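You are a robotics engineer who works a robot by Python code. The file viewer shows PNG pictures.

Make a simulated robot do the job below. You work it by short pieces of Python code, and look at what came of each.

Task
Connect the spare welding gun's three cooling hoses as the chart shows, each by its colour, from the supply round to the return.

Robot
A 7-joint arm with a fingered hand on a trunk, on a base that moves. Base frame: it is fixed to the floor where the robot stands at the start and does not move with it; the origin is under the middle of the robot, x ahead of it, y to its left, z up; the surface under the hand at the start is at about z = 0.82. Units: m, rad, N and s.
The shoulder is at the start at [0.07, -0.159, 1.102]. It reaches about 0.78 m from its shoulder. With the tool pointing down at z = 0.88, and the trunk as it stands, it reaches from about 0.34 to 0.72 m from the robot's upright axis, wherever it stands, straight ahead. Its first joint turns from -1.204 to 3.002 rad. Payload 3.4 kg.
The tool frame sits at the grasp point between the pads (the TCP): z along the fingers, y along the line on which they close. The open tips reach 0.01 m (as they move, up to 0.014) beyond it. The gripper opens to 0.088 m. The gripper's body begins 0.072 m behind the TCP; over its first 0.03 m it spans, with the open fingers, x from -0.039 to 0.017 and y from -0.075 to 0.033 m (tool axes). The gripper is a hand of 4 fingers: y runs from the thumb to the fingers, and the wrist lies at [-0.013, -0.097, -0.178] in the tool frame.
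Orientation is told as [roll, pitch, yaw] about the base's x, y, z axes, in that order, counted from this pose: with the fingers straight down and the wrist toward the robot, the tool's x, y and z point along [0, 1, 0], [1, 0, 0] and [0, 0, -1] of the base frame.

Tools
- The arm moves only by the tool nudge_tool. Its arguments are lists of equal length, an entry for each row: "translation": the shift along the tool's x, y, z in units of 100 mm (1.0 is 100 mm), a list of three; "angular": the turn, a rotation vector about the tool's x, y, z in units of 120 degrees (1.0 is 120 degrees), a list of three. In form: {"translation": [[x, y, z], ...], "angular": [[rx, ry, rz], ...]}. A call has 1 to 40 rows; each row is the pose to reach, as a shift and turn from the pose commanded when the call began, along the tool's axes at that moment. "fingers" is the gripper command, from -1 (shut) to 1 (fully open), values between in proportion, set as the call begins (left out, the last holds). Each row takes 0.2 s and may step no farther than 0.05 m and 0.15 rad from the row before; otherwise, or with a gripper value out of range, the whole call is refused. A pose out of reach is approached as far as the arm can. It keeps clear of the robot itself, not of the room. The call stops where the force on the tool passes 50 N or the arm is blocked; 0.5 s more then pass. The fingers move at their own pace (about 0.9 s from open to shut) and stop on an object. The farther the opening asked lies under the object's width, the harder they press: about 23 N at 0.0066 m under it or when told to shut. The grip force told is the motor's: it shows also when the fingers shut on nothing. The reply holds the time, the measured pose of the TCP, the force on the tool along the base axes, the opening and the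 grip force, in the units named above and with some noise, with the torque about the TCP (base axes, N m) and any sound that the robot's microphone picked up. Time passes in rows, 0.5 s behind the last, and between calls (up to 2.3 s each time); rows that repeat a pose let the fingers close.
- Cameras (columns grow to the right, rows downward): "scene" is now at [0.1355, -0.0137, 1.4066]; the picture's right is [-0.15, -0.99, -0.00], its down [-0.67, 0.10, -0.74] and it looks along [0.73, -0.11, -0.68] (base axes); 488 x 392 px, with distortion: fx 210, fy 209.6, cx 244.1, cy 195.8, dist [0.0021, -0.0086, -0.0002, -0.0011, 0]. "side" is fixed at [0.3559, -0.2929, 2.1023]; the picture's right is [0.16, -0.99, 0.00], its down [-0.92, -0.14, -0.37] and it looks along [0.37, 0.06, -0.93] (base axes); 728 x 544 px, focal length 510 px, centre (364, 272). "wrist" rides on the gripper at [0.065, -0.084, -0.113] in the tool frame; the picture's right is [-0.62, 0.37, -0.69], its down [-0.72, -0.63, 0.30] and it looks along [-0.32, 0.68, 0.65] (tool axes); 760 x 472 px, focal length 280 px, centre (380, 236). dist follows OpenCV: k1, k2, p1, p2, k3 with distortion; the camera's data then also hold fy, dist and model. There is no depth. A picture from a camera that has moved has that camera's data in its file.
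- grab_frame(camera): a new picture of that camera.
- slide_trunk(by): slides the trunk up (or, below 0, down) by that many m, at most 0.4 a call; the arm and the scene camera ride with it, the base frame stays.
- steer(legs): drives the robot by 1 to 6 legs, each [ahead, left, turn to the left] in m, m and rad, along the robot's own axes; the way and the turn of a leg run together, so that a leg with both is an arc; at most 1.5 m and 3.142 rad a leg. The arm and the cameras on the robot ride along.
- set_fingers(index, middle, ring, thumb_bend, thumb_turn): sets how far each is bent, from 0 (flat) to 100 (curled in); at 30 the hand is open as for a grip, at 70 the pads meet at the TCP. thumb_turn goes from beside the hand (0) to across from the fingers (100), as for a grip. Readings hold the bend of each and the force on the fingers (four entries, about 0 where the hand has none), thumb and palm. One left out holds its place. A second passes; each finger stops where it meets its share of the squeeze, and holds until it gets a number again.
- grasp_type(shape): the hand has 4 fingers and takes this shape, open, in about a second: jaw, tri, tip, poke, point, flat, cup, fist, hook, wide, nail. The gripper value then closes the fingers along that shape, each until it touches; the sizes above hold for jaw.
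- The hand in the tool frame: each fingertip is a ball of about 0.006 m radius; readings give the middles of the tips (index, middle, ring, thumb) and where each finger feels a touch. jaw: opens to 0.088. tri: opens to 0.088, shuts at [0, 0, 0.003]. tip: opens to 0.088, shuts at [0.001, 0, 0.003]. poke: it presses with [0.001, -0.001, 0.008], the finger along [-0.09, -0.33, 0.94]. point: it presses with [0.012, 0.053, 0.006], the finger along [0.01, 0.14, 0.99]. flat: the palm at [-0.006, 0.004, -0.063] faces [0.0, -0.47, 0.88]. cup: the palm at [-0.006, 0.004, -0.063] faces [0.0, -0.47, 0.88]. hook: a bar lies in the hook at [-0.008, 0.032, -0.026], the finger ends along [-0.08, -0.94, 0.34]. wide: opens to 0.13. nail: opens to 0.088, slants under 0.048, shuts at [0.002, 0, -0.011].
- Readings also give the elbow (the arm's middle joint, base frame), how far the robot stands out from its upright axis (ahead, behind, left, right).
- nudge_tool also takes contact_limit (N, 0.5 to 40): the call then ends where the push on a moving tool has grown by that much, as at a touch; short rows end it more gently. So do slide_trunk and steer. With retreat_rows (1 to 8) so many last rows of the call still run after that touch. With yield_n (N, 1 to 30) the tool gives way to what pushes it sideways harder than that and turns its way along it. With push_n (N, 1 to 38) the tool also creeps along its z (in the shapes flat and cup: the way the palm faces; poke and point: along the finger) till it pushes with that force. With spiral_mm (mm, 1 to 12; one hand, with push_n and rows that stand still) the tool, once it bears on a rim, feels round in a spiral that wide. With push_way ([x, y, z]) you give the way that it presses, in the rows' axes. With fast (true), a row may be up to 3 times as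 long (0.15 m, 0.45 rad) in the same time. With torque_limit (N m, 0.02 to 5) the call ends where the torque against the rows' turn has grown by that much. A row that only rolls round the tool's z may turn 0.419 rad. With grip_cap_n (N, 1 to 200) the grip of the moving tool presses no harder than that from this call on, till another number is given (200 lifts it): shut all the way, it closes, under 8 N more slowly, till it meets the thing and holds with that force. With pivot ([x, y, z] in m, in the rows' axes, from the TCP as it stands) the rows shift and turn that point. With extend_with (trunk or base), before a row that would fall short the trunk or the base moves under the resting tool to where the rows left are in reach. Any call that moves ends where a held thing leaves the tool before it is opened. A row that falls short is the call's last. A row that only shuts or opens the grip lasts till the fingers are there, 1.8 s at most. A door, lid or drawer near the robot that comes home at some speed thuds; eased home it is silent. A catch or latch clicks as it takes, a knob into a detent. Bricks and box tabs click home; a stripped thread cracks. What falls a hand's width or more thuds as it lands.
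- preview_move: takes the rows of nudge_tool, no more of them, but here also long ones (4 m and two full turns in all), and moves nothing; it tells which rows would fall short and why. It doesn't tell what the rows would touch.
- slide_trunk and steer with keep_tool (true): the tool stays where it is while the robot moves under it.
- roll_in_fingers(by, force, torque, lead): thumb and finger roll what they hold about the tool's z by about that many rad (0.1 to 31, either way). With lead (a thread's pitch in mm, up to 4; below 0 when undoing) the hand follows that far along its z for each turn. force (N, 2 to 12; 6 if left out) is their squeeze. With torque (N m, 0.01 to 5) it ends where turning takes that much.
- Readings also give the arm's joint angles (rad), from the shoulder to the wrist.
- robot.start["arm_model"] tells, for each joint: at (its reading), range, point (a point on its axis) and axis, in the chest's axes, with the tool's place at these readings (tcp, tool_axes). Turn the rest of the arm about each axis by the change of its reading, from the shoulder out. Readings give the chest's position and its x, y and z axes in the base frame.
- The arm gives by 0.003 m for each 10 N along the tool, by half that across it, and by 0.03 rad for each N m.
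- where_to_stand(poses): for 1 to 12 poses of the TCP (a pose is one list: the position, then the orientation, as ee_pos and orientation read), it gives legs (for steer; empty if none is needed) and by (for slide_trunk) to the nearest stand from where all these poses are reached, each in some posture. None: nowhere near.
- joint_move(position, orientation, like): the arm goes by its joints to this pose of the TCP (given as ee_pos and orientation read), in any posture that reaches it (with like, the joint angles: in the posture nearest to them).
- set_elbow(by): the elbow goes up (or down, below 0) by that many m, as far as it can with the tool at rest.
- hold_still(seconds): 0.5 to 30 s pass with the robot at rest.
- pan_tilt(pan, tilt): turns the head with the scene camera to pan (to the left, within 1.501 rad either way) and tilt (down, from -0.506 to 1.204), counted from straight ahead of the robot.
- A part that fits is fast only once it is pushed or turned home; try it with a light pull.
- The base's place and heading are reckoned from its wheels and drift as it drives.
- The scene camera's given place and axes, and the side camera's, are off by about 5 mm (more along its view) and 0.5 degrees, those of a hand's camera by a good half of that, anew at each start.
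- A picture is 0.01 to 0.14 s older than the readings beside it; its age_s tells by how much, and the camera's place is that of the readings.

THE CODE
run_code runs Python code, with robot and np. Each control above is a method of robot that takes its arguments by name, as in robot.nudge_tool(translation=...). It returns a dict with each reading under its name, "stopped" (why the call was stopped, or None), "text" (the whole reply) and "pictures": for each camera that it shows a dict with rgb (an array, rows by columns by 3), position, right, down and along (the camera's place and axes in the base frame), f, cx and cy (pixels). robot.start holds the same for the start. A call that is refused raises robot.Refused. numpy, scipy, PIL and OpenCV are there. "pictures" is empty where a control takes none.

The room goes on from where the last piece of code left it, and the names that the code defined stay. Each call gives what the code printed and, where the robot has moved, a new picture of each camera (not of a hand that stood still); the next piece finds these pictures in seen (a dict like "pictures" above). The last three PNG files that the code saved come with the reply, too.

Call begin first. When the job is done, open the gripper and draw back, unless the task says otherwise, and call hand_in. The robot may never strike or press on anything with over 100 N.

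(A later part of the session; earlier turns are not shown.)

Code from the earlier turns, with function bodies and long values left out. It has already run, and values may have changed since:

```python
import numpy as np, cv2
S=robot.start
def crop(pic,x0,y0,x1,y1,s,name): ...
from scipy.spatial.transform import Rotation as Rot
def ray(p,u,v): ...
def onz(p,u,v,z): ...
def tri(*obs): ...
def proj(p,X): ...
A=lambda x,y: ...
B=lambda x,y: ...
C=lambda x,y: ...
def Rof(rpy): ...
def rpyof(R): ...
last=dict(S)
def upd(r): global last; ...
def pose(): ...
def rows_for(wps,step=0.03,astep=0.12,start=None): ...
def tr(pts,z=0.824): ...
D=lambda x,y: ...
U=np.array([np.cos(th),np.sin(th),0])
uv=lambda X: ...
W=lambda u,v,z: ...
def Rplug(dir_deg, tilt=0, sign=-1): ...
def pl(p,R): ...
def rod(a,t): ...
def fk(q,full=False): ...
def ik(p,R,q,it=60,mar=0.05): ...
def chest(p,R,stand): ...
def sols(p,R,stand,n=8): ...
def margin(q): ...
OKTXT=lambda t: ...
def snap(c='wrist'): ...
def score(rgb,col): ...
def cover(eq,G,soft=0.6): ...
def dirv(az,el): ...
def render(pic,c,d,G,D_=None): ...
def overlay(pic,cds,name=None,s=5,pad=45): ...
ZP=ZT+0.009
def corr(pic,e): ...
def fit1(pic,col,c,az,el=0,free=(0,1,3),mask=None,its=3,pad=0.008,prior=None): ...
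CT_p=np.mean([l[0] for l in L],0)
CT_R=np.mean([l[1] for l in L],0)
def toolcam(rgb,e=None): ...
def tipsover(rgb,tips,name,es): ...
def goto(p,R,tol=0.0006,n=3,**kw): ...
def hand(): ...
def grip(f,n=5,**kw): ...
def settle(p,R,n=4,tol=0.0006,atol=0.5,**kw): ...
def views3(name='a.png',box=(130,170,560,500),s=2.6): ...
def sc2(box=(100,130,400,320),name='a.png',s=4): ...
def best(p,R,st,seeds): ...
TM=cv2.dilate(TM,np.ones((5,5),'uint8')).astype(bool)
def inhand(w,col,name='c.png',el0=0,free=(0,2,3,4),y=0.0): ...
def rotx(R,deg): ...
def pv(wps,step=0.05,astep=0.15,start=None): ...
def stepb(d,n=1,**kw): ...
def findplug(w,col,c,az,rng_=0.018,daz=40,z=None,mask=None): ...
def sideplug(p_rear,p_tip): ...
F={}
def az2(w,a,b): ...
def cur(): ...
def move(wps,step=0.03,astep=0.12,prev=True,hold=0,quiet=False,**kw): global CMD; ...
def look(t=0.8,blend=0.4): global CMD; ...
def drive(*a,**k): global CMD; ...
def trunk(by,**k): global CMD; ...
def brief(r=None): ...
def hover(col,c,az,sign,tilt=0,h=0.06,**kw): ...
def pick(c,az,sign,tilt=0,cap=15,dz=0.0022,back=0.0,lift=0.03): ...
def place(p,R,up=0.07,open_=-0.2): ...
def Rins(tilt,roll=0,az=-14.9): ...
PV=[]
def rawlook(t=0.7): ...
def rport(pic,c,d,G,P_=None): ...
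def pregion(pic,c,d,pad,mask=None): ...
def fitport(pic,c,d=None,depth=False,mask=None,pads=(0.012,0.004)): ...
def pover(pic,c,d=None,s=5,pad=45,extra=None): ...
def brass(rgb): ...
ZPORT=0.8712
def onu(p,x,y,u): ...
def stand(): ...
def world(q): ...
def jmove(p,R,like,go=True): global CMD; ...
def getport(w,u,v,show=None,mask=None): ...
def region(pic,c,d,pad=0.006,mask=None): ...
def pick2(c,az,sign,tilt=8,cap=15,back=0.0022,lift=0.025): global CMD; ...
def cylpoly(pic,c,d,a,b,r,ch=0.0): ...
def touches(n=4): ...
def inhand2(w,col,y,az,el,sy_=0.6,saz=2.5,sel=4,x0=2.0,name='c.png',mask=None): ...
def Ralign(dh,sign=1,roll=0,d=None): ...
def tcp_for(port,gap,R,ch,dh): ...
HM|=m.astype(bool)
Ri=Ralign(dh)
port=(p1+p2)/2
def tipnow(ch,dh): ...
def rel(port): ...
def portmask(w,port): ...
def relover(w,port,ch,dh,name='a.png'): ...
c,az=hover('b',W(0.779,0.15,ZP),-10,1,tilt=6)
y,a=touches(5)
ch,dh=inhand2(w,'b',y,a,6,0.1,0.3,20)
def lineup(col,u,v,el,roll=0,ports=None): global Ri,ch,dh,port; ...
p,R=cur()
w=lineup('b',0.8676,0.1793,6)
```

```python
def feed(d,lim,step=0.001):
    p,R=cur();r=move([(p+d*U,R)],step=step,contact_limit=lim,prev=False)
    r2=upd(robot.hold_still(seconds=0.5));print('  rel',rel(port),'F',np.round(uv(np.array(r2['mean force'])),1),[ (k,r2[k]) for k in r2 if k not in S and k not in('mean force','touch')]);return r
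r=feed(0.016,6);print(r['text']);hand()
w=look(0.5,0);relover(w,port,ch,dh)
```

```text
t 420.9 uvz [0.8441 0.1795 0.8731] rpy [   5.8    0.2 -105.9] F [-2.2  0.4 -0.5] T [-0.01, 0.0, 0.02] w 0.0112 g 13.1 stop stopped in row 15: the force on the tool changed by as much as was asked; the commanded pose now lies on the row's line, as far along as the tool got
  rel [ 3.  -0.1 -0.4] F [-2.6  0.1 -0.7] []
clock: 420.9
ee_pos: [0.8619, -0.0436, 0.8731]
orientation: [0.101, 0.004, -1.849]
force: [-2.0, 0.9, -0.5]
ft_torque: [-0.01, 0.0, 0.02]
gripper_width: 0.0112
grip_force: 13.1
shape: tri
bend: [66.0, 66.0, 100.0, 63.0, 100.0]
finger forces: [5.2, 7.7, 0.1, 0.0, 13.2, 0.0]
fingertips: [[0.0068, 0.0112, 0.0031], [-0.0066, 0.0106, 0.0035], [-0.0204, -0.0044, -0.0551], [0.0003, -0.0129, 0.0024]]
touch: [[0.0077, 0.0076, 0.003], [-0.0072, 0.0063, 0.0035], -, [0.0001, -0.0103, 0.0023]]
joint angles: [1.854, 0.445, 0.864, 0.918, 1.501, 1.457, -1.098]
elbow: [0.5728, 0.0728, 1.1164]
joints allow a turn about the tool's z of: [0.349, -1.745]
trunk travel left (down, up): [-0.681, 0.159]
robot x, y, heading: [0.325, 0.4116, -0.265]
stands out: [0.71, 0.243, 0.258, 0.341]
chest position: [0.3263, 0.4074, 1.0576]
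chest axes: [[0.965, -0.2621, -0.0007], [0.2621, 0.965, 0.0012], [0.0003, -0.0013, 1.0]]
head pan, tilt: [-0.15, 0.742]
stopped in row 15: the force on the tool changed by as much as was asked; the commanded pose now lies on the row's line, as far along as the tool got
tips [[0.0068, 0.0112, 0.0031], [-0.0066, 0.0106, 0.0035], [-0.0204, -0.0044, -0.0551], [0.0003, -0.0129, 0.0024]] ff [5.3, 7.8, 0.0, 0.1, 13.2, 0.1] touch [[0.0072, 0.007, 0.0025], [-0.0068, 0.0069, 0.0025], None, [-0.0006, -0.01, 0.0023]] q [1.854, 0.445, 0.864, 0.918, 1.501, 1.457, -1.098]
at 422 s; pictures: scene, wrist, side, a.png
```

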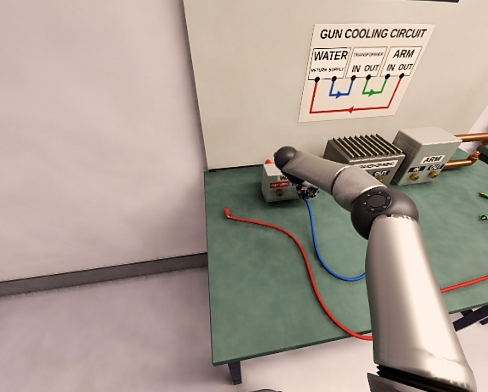

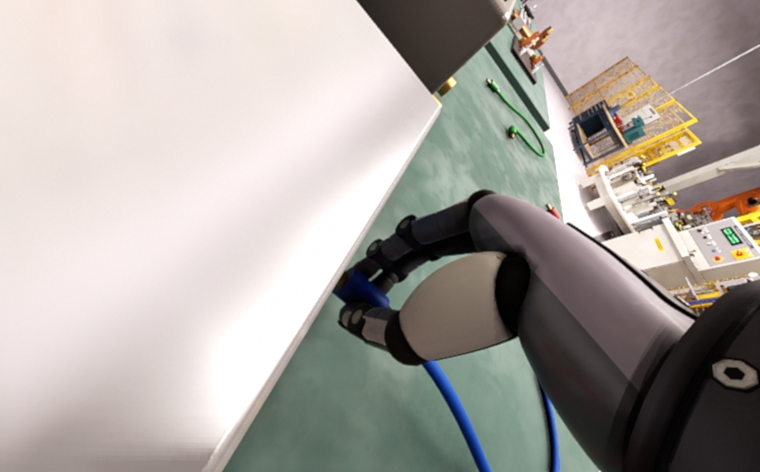

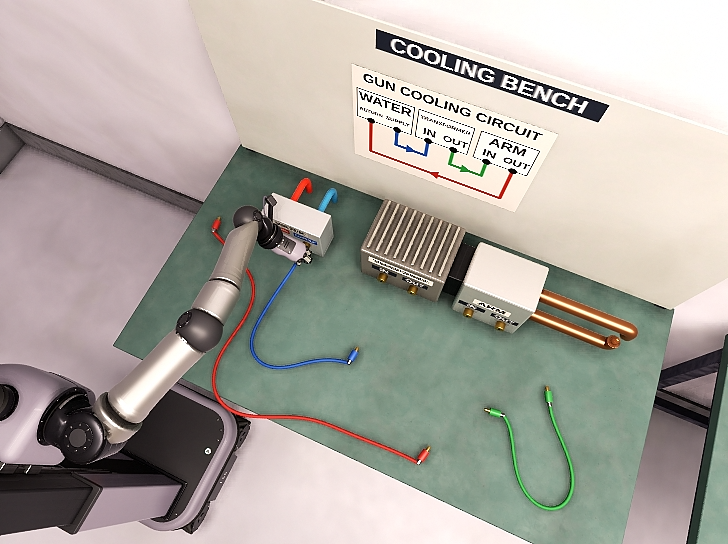

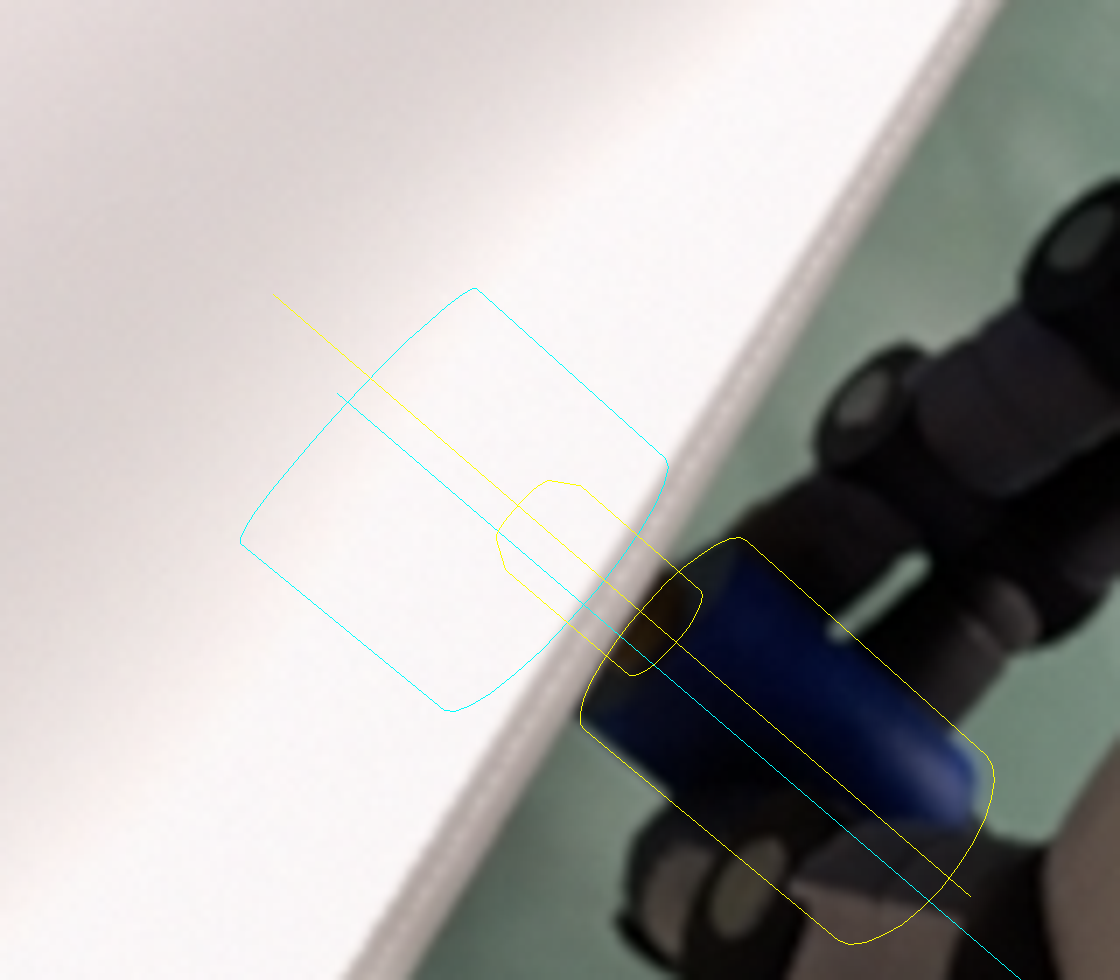

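```python
def pushsteps(n,d=0.002,fmax=18):
    for i in range(n):
        r=stepb(d*U,3);f=uv(np.array(r.get('mean force',r['force'])))
        ex=[(k,r[k]) for k in r if k not in S and k not in('mean force','touch') and not k.startswith('joints allow')]
        print(i,'rel',rel(port),'F',np.round(f,1),'T',r['ft_torque'],'w',r['gripper_width'],'g',r['grip_force'],r['stopped'],ex)
        if -f[0]>fmax or ex: break
CMD=None
pushsteps(5,fmax=14);hand()
w=look(0.5,0);relover(w,port,ch,dh)
```

```text
0 rel [ 4.  -0.6 -0.3] F [-4.3  0.1 -0.8] T [-0.01, 0.02, 0.01] w 0.0112 g 14.0 None []
1 rel [ 5.7 -1.1 -1.3] F [-6.3 -0.  -0.3] T [0.01, 0.01, 0.02] w 0.0112 g 13.7 None []
2 rel [ 6.7 -1.4 -0.7] F [-9.9 -0.7 -1. ] T [0.03, 0.05, 0.07] w 0.0104 g 13.8 None []
3 rel [ 6.9 -1.4 -0.6] F [-10.3  -0.9  -1.4] T [0.01, 0.04, 0.02] w 0.0104 g 13.7 None []
4 rel [10.3 -0.6 -0.8] F [-13.4  -0.9  -0.8] T [0.02, 0.07, 0.0] w 0.0104 g 14.1 None []
tips [[0.0079, 0.0099, 0.0032], [-0.007, 0.0115, 0.0027], [-0.0204, -0.0044, -0.0551], [-0.0008, -0.0132, 0.0019]] ff [5.3, 7.9, 0.0, 0.0, 13.1, 0.0] touch [[0.0067, 0.0071, 0.0038], [-0.0071, 0.0072, 0.0032], None, [-0.0011, -0.0096, 0.0034]] q [1.82, 0.405, 0.873, 0.822, 1.515, 1.461, -1.147]
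at 426 s; pictures: scene, wrist, side, a.png
```

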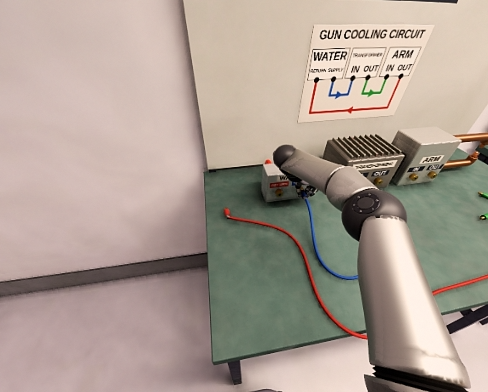

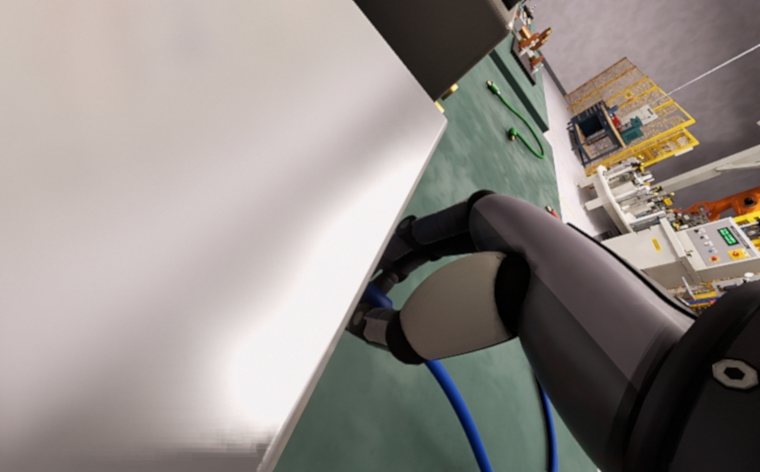

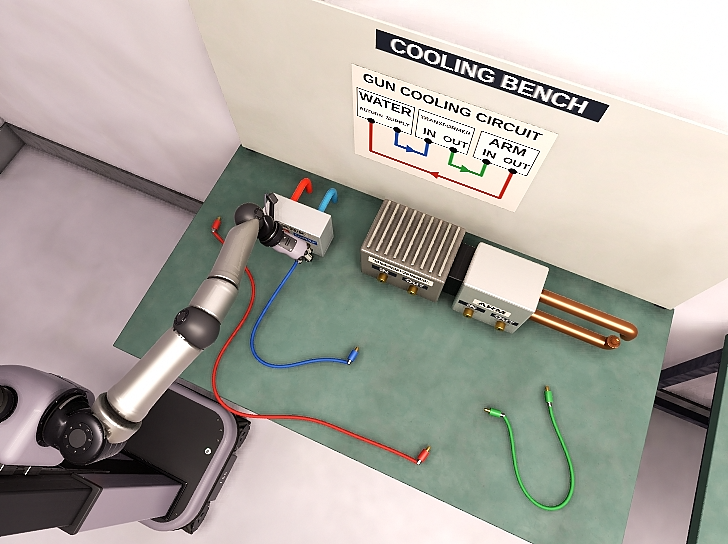

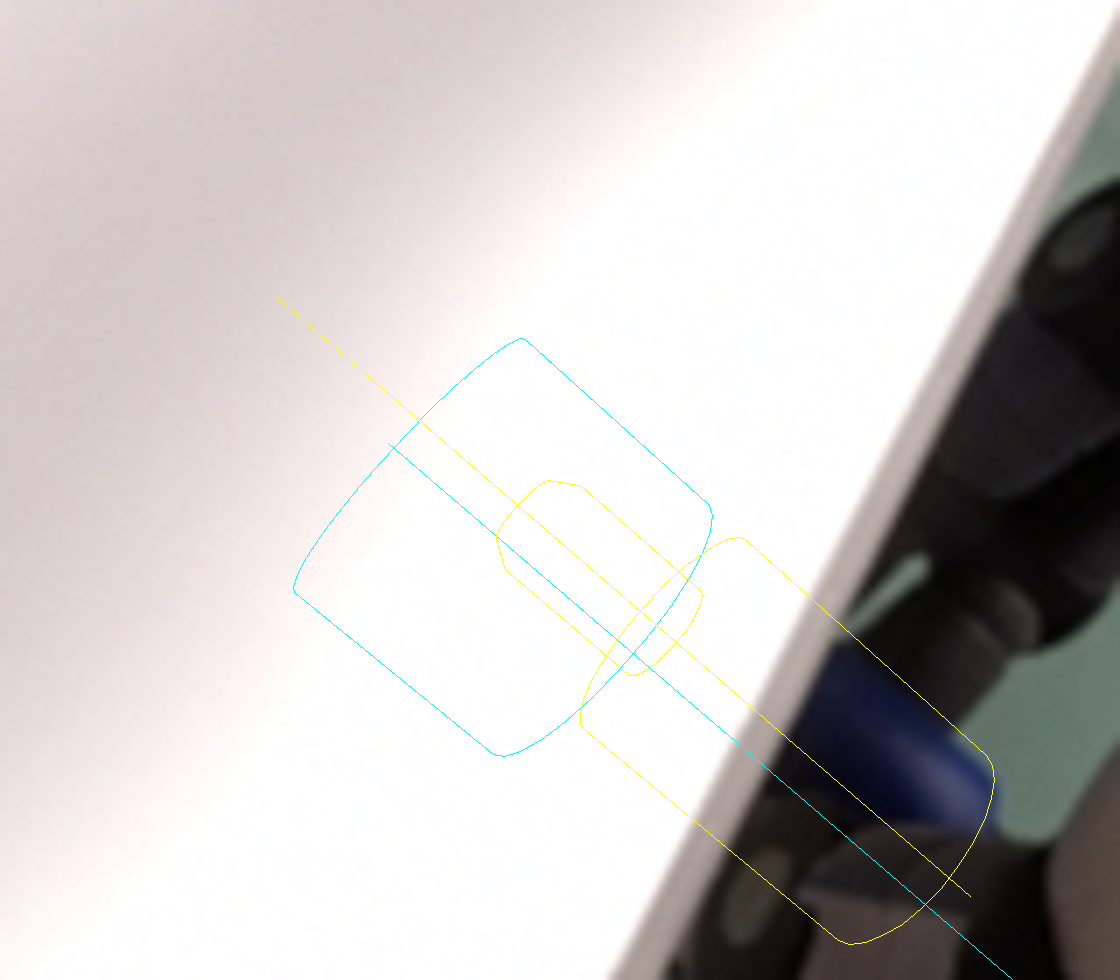

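```python
grip(-1,2,grip_cap_n=23)
pushsteps(5,d=0.002,fmax=24);hand()
w=look(0.5,0);relover(w,port,ch,dh)
```

```text
t 426.8 uvz [0.8517 0.1797 0.8737] rpy [   5.6    0.1 -106.1] F [-13.6  -0.9  -1.2] T [0.01, 0.02, 0.05] w 0.0083 g 23.0 stop None
0 rel [11.9  0.   1.2] F [-12.4   0.4   0.2] T [0.03, 0.01, 0.14] w 0.0091 g 23.2 None []
1 rel [12.4  0.1  1.3] F [-15.6   1.   -0.2] T [0.01, 0.03, 0.03] w 0.009 g 23.7 None []
2 rel [13.5  0.3  0.9] F [-13.8   0.5  -1.1] T [0.0, 0.02, 0.04] w 0.009 g 23.0 None [('heard', 'snap')]
tips [[0.0058, 0.0099, 0.0027], [-0.0113, 0.0096, 0.0042], [-0.0204, -0.0044, -0.0551], [-0.002, -0.0126, 0.0019]] ff [13.4, 11.3, 0.1, 0.0, 22.5, 0.0] touch [[0.0063, 0.0068, 0.0023], [-0.0103, 0.007, 0.0028], None, [-0.0027, -0.0098, 0.0016]] q [1.799, 0.379, 0.878, 0.761, 1.522, 1.457, -1.178]
at 430 s; pictures: scene, wrist, side, a.png
```

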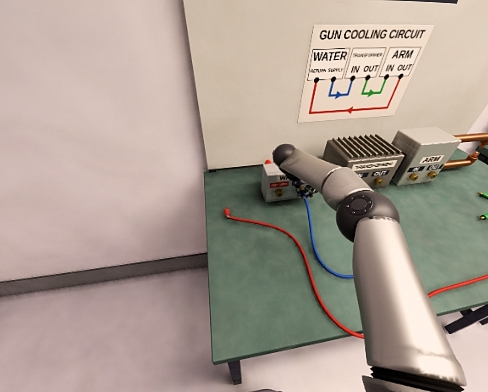

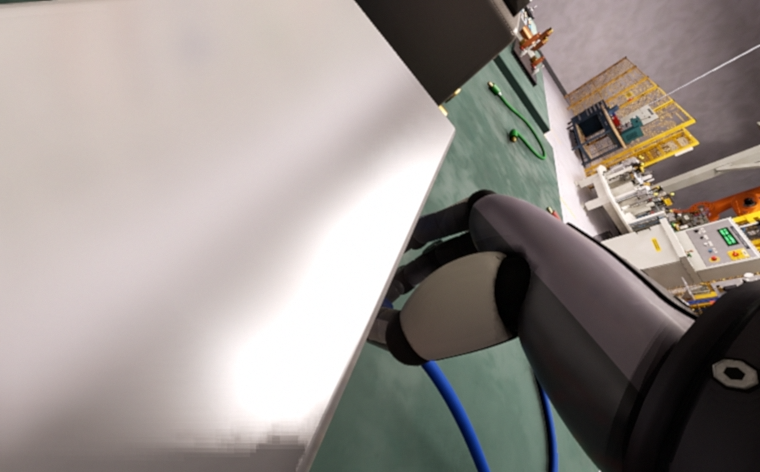

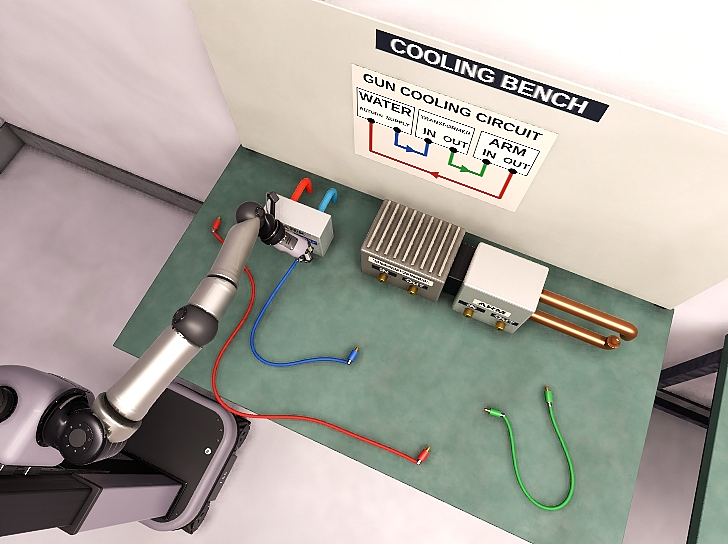

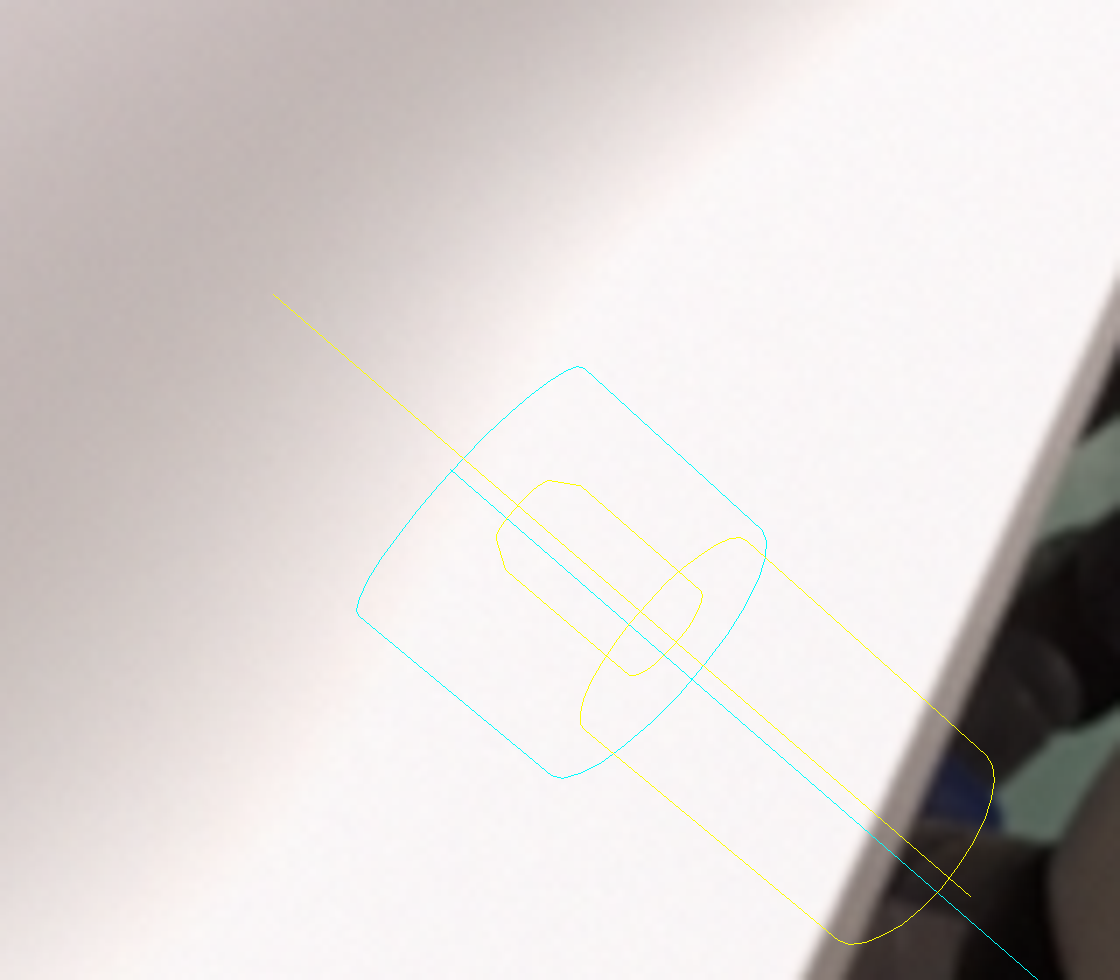

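```python
def Fu(r=None):
    r=r or last;return uv(np.array(r.get('mean force',r['force'])))
def tug(fp=5,n=10):
    for i in range(n):
        r=stepb(-0.0015*U,3);f=Fu(r);print(' pull',i,rel(port),np.round(f,1),r.get('heard'),r['stopped'])
        if f[0]>fp: break
    ok=f[0]>fp
    if ok: stepb(0.0018*U,3);print(' rest',np.round(Fu(),1))
    return ok
def release():
    global CMD
    CMD=None;grip(-0.3,4);p,R=pose()
    move([(p-0.012*U+[0,0,0.016],R),(p-0.05*U+[0,0,0.04],R)],step=0.006,contact_limit=5,hold=1)
if tug():
    release();w=look();crop(w,130,130,430,370,4,'a.png')
```

```text
pull 0 [14.4 -1.2  0.3] [-14.8   0.1  -1.4] None None
 pull 1 [12.6 -0.8 -0.7] [-11.8  -0.5   0.2] None None
 pull 2 [12.7 -0.6 -1.2] [-8.9 -1.3  0.5] None None
 pull 3 [12.7 -0.3 -1. ] [-3.9 -0.4  0.4] None None
 pull 4 [12.9 -0.1 -0.9] [-1.6  0.1 -0.2] None None
 pull 5 [12.5  1.3  0.1] [ 0.9 -0.3  0.1] None None
 pull 6 [11.8 -0.1 -0.5] [4.3 0.4 0.7] None None
 pull 7 [11.7 -0.  -0.5] [7.2 0.7 0.7] None None
 rest [ 0.1  0.2 -0.5]
t 438.1 uvz [0.8507 0.179  0.8725] rpy [   5.8   -0.3 -106.3] F [-0.1 -0.4  0.2] T [0.03, 0.02, -0.01] w 0.0309 g 0.0 stop None
t 441.2 uvz [0.8007 0.1793 0.912 ] rpy [   5.9   -0.3 -106.3] F [ 0.2 -0.5  0.1] T [-0.05, 0.01, 0.0] w 0.0309 g 0.1 stop None
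at 442 s; pictures: scene, wrist, side, a.png
```

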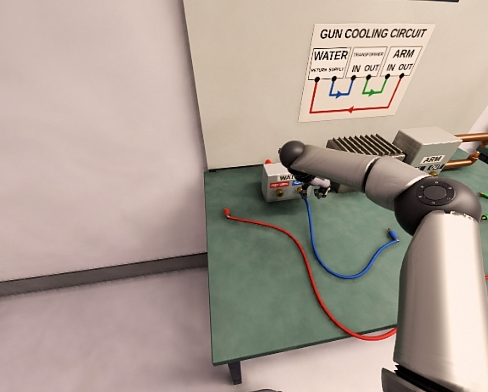

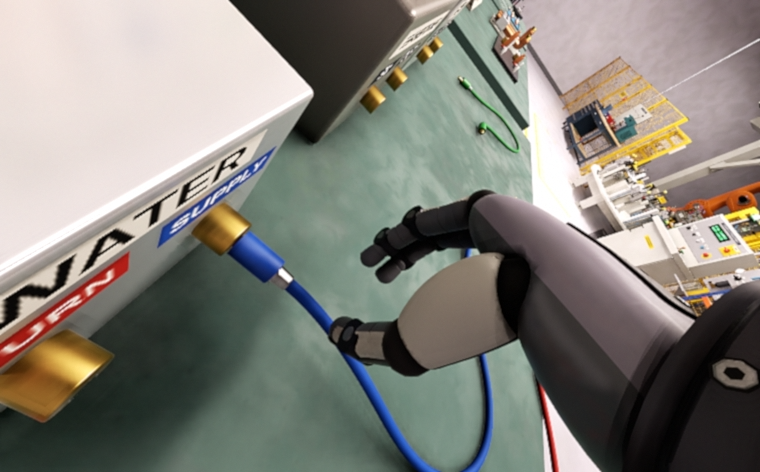

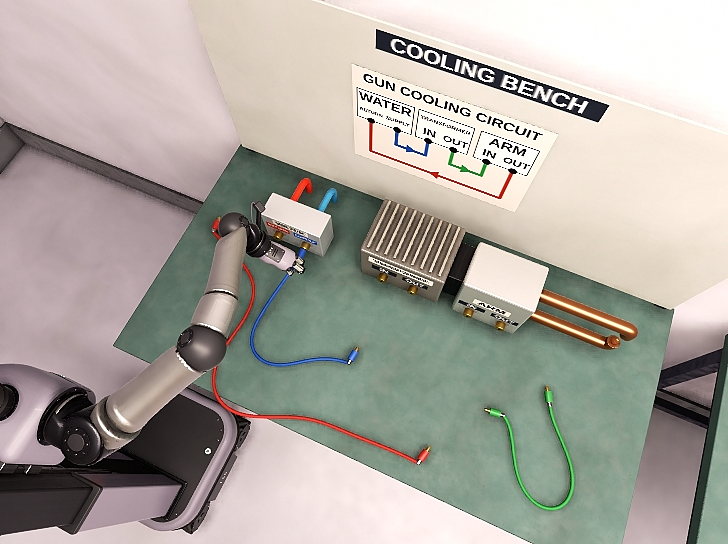

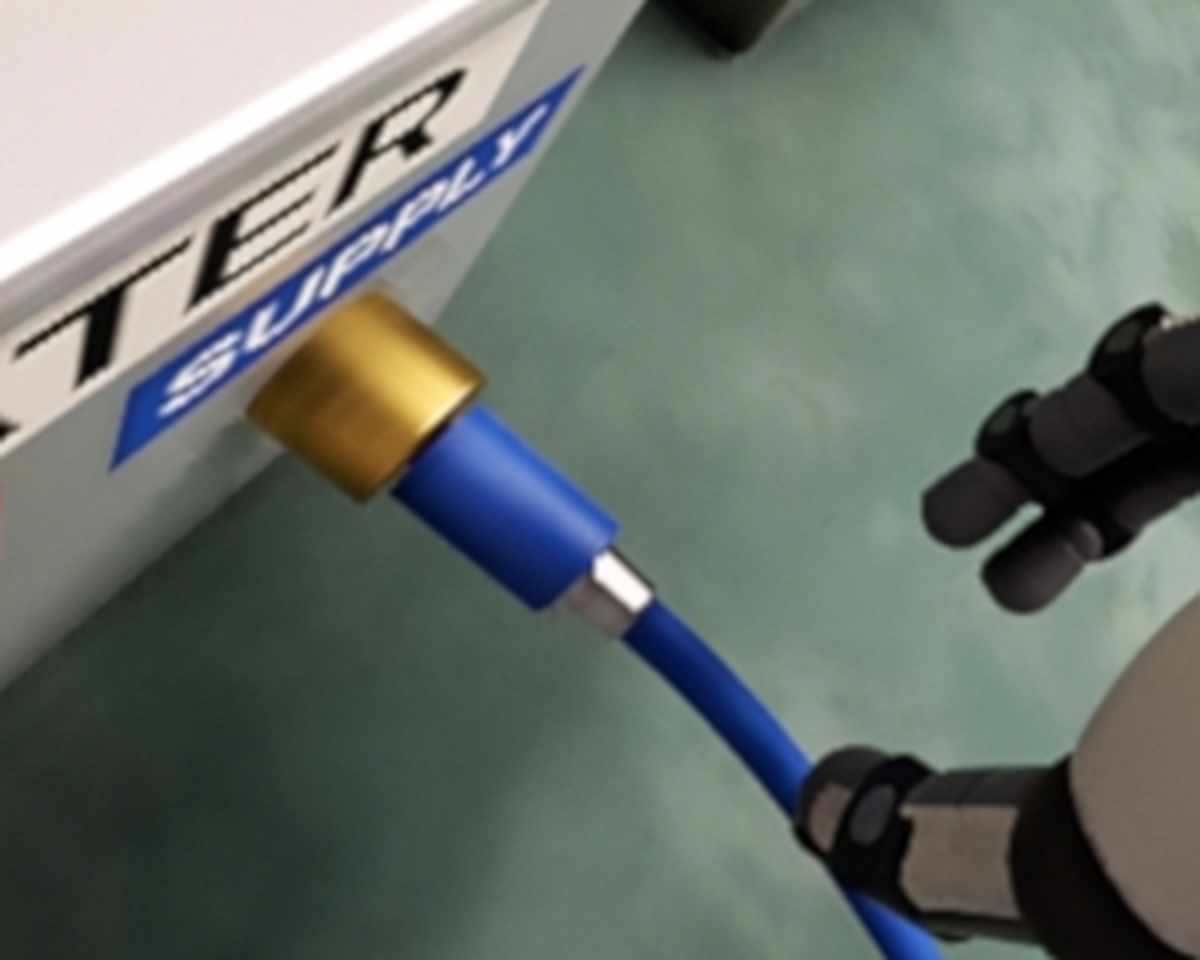

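```python
sd=snap('side');crop(sd,320,325,390,385,10,'a.png')
move([(W(0.72,0.14,0.99),Rplug(-5,10,1))],step=0.02,quiet=True)
drive(0.215,0.25)
F['bB']=sideplug((349,363),(357,346));print(uv(F['bB'][0]),F['bB'][1])
c,az=hover('b',*F['bB'],1,tilt=6)
```

```text
robot [0.2146 0.2496] -15.355268909506064 None
[ 0.6656 -0.0508  0.8297] -15.582567181063357
plug b uv [ 0.6683 -0.0533  0.8297] az -22.0 score 1.59 rms 0.065
at 449 s; pictures: scene, wrist, side, a.png, b.png
```

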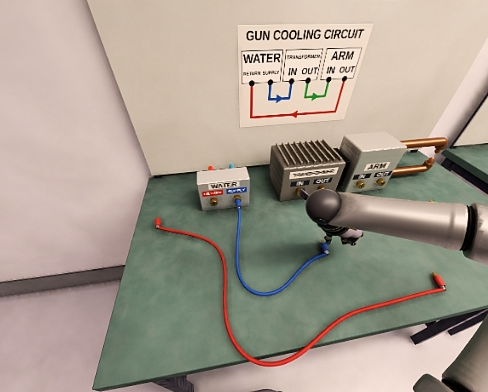

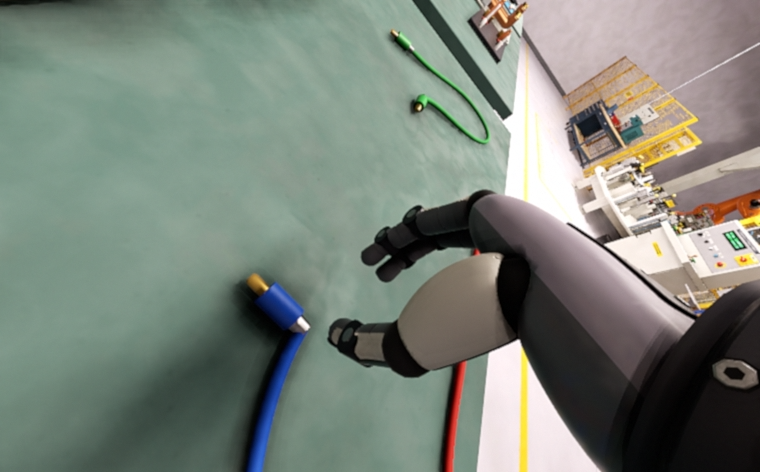

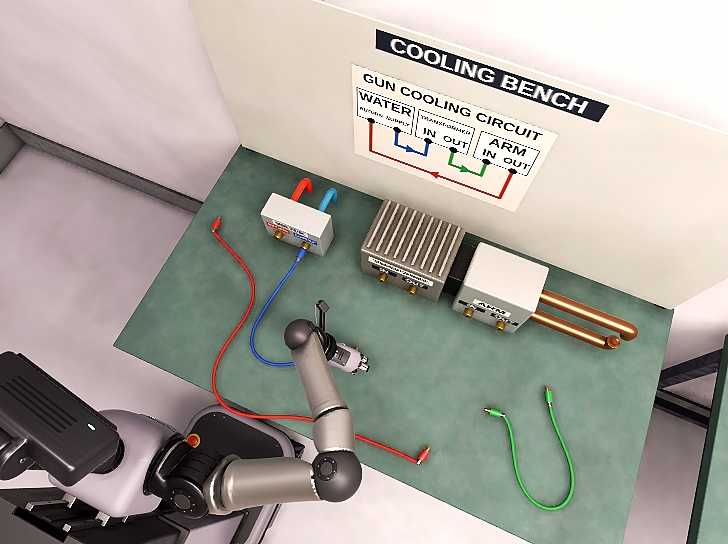

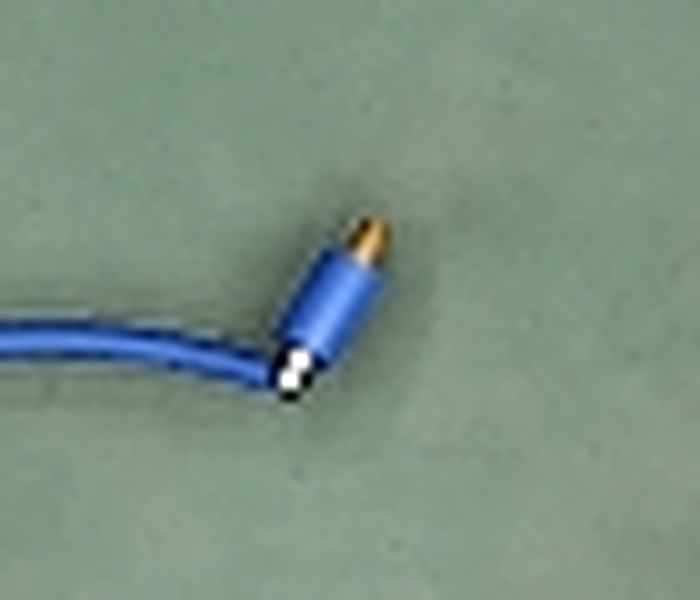

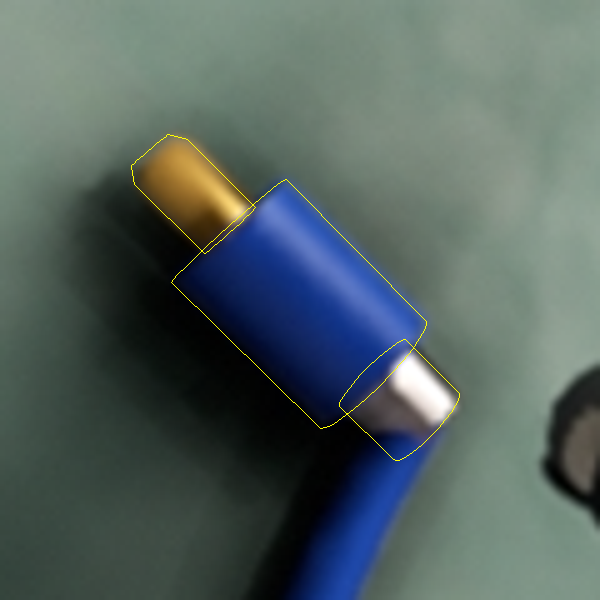

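```python
pick2(c,az,1,tilt=7,cap=14,back=0.001)
y,a=touches(4);w=look();ch,dh=inhand2(w,'b',y,a,7,0.1,0.3,20,x0=0)
Ri=Ralign(dh,1,25);pt=W(0.8672,-0.0436,ZPORT)
print('cam at seat',uv(tcp_for(pt,-0.016,Ri,ch,dh)+Ri@toolcam(None)['position']))
pv([(W(0.75,-0.045,0.88),Ri),(tcp_for(pt,0.04,Ri,ch,dh),Ri),(tcp_for(pt,-0.03,Ri,ch,dh),Ri)],start=cur())
```

```text
t 453.3 uvz [ 0.6674 -0.0526  0.832 ] rpy [   6.9   -0.1 -112. ] F [-0.1 -0.   1.5] T [0.01, 0.02, 0.01] w 0.0268 g 0.0 stop stopped in row 7: the force on the tool changed by as much as was asked; the commanded pose now lies on the row's line, as far along as the tool got
at [0.6 0.6 2.2] F [0.2, 0.17, -0.05]
t 455.9 uvz [ 0.6671 -0.0523  0.8321] rpy [   6.9   -0.1 -112. ] F [ 0.  -0.   0.3] T [0.02, 0.01, 0.0] w 0.0114 g 14.0 stop None
tips [[0.0075, 0.0124, 0.0034], [-0.0067, 0.0118, 0.0024], [-0.0204, -0.0051, -0.0537], [0.0, -0.0113, 0.0019]] ff [6.1, 6.5, 0.1, 0.0, 12.6, 0.0] touch [[0.0069, 0.0079, 0.0032], [-0.0069, 0.0082, 0.0036], None, [0.0, -0.0079, 0.0029]] q [2.164, 0.918, 0.665, 1.963, 1.321, 1.573, -0.464]
t 457.5 uvz [ 0.6688 -0.0541  0.8559] rpy [   6.9   -0.1 -112. ] F [-0.9 -0.1  0.2] T [0.01, -0.01, -0.02] w 0.0113 g 13.8 stop None
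tips [[0.0075, 0.0124, 0.0034], [-0.0067, 0.0118, 0.0024], [-0.021, -0.0037, -0.0554], [0.0, -0.0113, 0.0019]] ff [6.0, 6.5, 0.0, 0.0, 12.5, 0.0] touch [[0.0067, 0.0085, 0.0026], [-0.0069, 0.0082, 0.0025], None, [-0.0003, -0.0084, 0.002]] q [2.227, 0.934, 0.677, 1.974, 1.356, 1.618, -0.503]
touch [[7.1, 7.8, 2.9], [-6.9, 8.0, 3.3], [-0.4, -8.2, 1.8]] y -0.11 az -0.8
in hand [-1.8  0.1  2.5  0.   7.4] tip [25.   0.1  6. ] rms 0.099
cam at seat [ 0.9061 -0.0229  1.0143]
8 every row is in reach
at 460 s; pictures: scene, wrist, side, c.png
```

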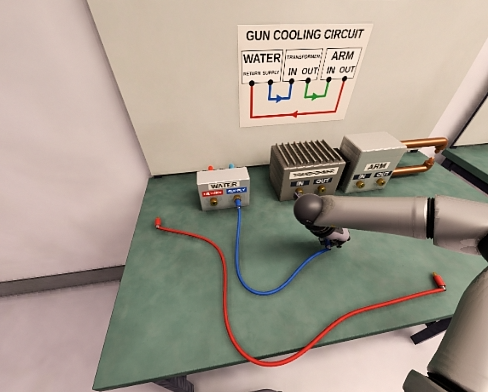

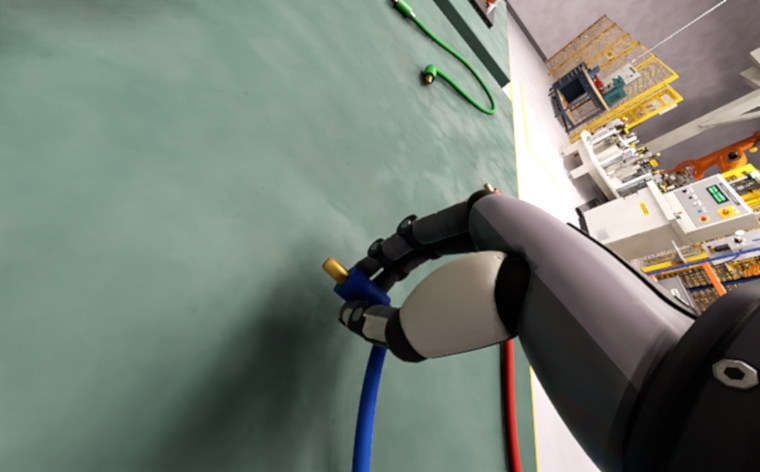

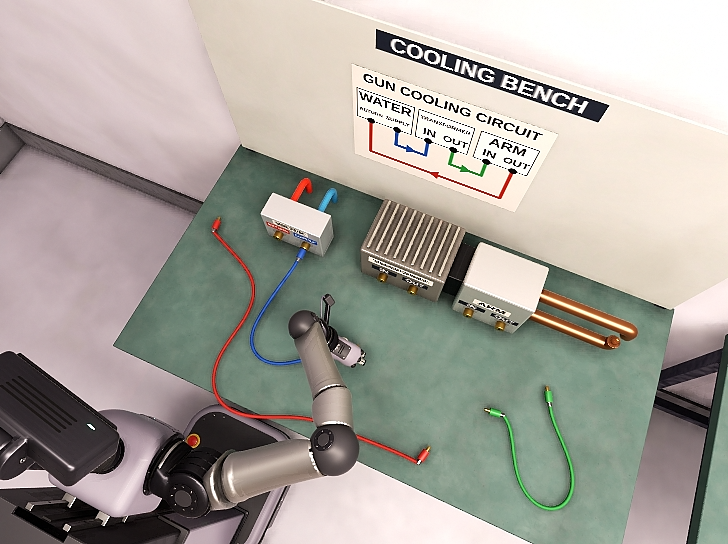

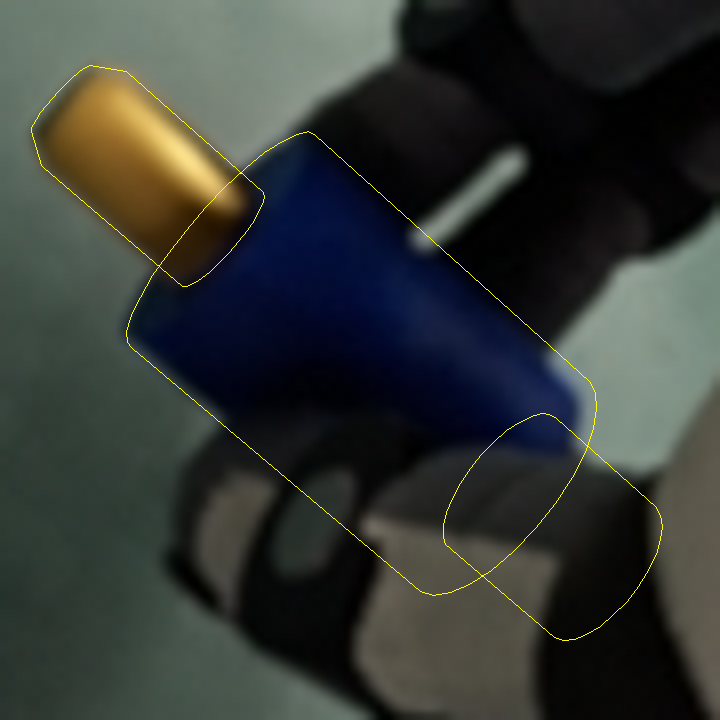

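```python
move([(W(0.75,-0.045,0.88),Ri)],step=0.01,astep=0.08,quiet=True)
w=lineup('b',0.8672,-0.0436,7,roll=25)
```

```text
port [ 0.8678 -0.0442  0.8712] 0.165
port [ 0.8673 -0.0437  0.8712] 0.114
touch [[7.9, 8.0, 2.8], [-8.3, 8.0, 2.9], [0.1, -9.1, 1.8]] y -0.54 az 0.1
in hand [-2.4 -0.4  2.8  0.7  6.6] tip [24.4 -0.   5.9] rms 0.1
t 474.0 uvz [ 0.836  -0.0456  0.8755] rpy [   7.    24.8 -104.3] F [-0.7  0.6  0.2] T [0.02, 0.0, 0.03] w 0.0125 g 14.3 stop None
rel [-6.5  0.3  1.9]
at 475 s; pictures: scene, wrist, side, b.png, c.png, a.png
```

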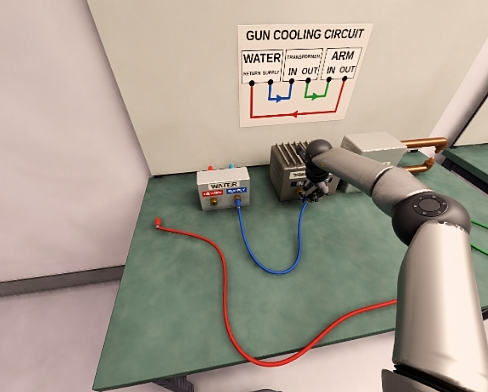

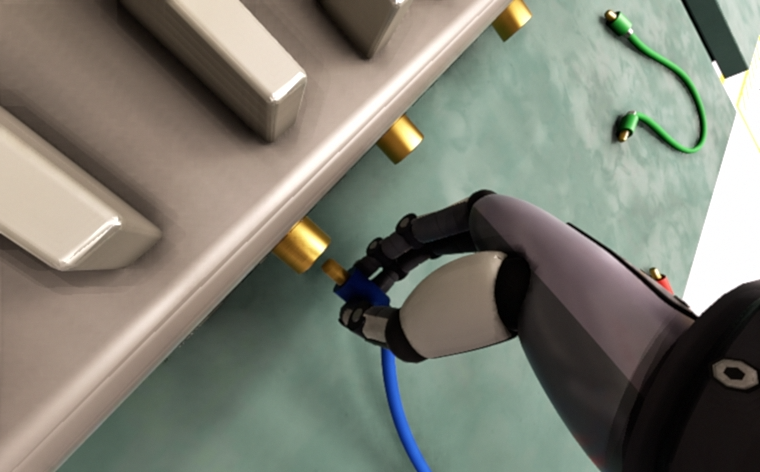

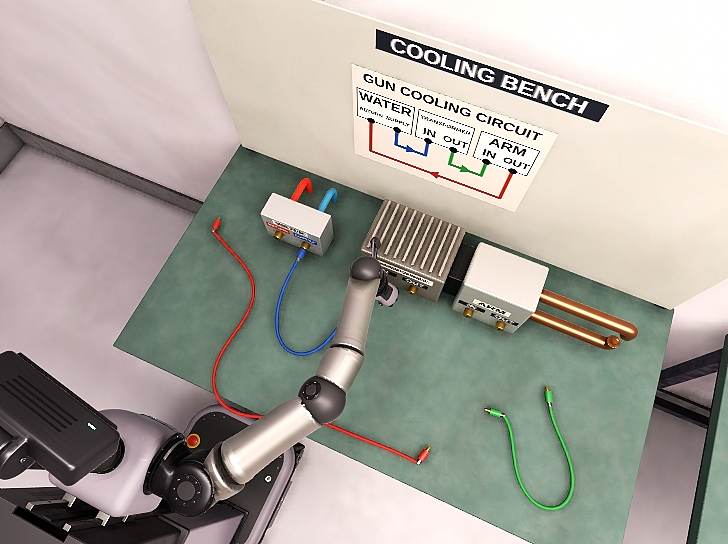

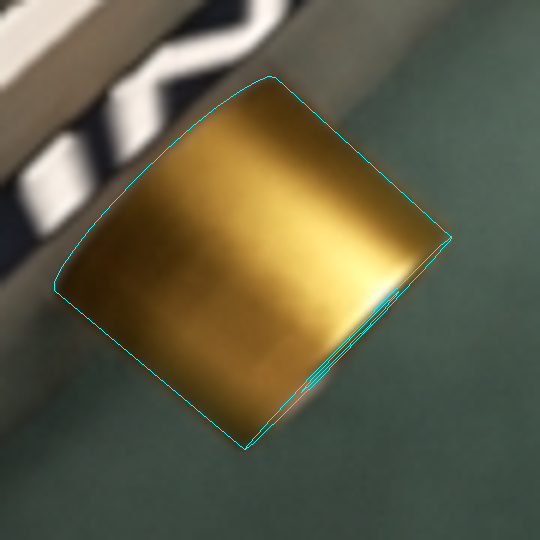

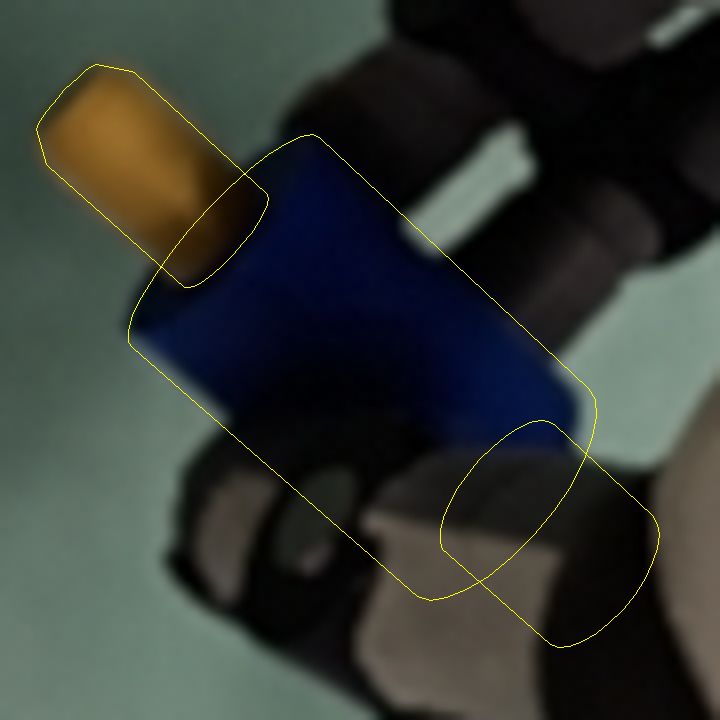

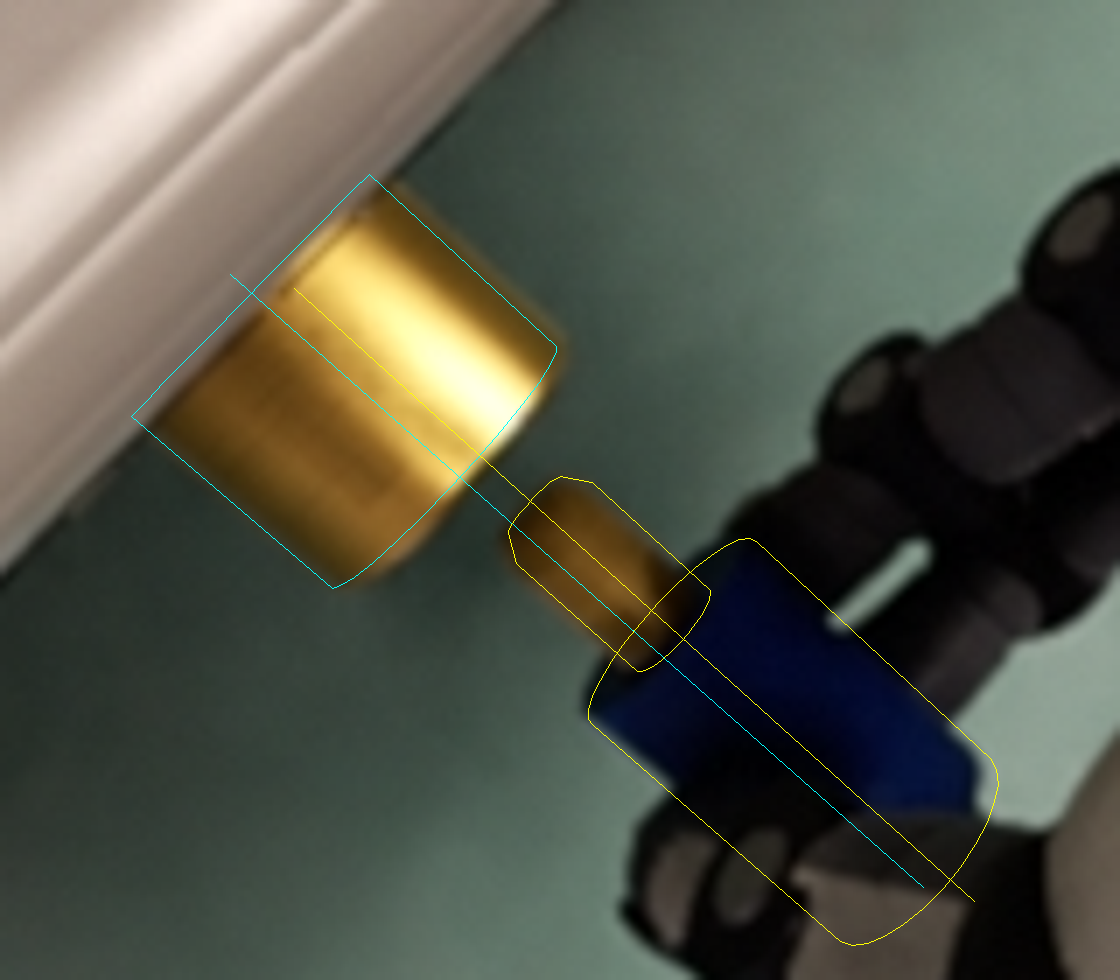

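```python
for q in PV:
    p,R=q['tool'];Cc=np.stack([q['right'],q['down'],q['along']],1)
    print(np.round(R.T@(q['position']-p)*1000,1),np.round(np.degrees(Rot.from_matrix(CT_R.T@R.T@Cc).as_rotvec()),2))
q=snap();p,R=pose();Cc=np.stack([q['right'],q['down'],q['along']],1);print('now',np.round(R.T@(q['position']-p)*1000,1),np.round(np.degrees(Rot.from_matrix(CT_R.T@R.T@Cc).as_rotvec()),2),CT_p)
```

```text
[  65.9  -84.  -114.2] [0.05 0.22 0.02]
[  63.9  -85.9 -114. ] [-0.02  0.07  0.12]
[  63.4  -83.  -114.7] [-0.02  0.05  0.01]
[  65.2  -83.5 -112.4] [-0.01  0.09 -0.07]
[  66.2  -82.  -114. ] [ 0.05 -0.01 -0.05]
[  63.6  -82.8 -114.3] [ 0.12  0.02 -0.07]
[  65.4  -83.2 -113.5] [ 0.07  0.09 -0.12]
[  65.8  -83.4 -113.3] [0.08 0.05 0.03]
[  64.5  -83.2 -112.4] [0.06 0.14 0.05]
[  65.7  -82.9 -113.3] [-0.    0.21 -0.05]
now [  63.7  -82.7 -113.8] [0.22 0.09 0.12] [ 0.0642 -0.0845 -0.1139]
at 475 s; pictures: none, as the robot has not moved
```

```python
CT_p=np.array([0.0649,-0.0836,-0.1134]);CT_R=CT_R@Rot.from_rotvec(np.radians([0.04,0.09,0.0])).as_matrix()
def cam2world(w,x,isdir=False):
    tc=toolcam(None);Ct=np.stack([tc['right'],tc['down'],tc['along']],1);Cw=np.stack([w['right'],w['down'],w['along']],1)
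    return Cw@Ct.T@x if isdir else w['position']+Cw@Ct.T@(x-tc['position'])
def finecheck(col,el,n=3,vis=0.007):
    global ch,dh,port
    y,a=touches(n);w=look(0.5,0)
    ch,dh=inhand2(w,col,y,a,el,0.1,0.3,20,x0=ch[0]*1000,mask=TM|portmask(w,port))
    m=np.zeros((472,760),'uint8');cv2.fillPoly(m,[np.round(cylpoly(w,port,U,vis+0.002,0.04,0.02)[0]).astype(np.int32)],1)
    q=cylpoly(toolcam(None),ch,dh,0,0.028,0.0055)[0];cv2.fillPoly(m,[np.round(q).astype(np.int32)],1)
    o=w['position'];c,e=fitport(w,port,pads=(0.004,0.004),mask=m.astype(bool)|TM);c=o+(c-o)*(ZPORT-o[2])/(c[2]-o[2])
    d=uv(cam2world(w,ch+0.027*dh)-c);print('port',np.round(uv(c),4),round(e,3),'tip-port mm',np.round(d*1000,1),'dir',np.round(uv(cam2world(w,dh,True)),3),'rel',rel(c))
    relover(w,c,ch,dh);port=c;return d
d=finecheck('b',7)
```

```text
touch [[7.7, 8.4, 2.8], [-6.1, 7.6, 2.8], [-0.1, -9.1, 2.0]] y -0.54 az 3.5
in hand [-1.5 -0.4  1.8  3.9 11.6] tip [24.9  1.4  7.3] rms 0.105
port [ 0.8665 -0.0445  0.8712] 0.282 tip-port mm [-5.7 -1.3  0. ] dir [ 0.995 -0.017 -0.098] rel [-4.8  0.   0.1]
at 477 s; pictures: scene, wrist, side, c.png, a.png
```

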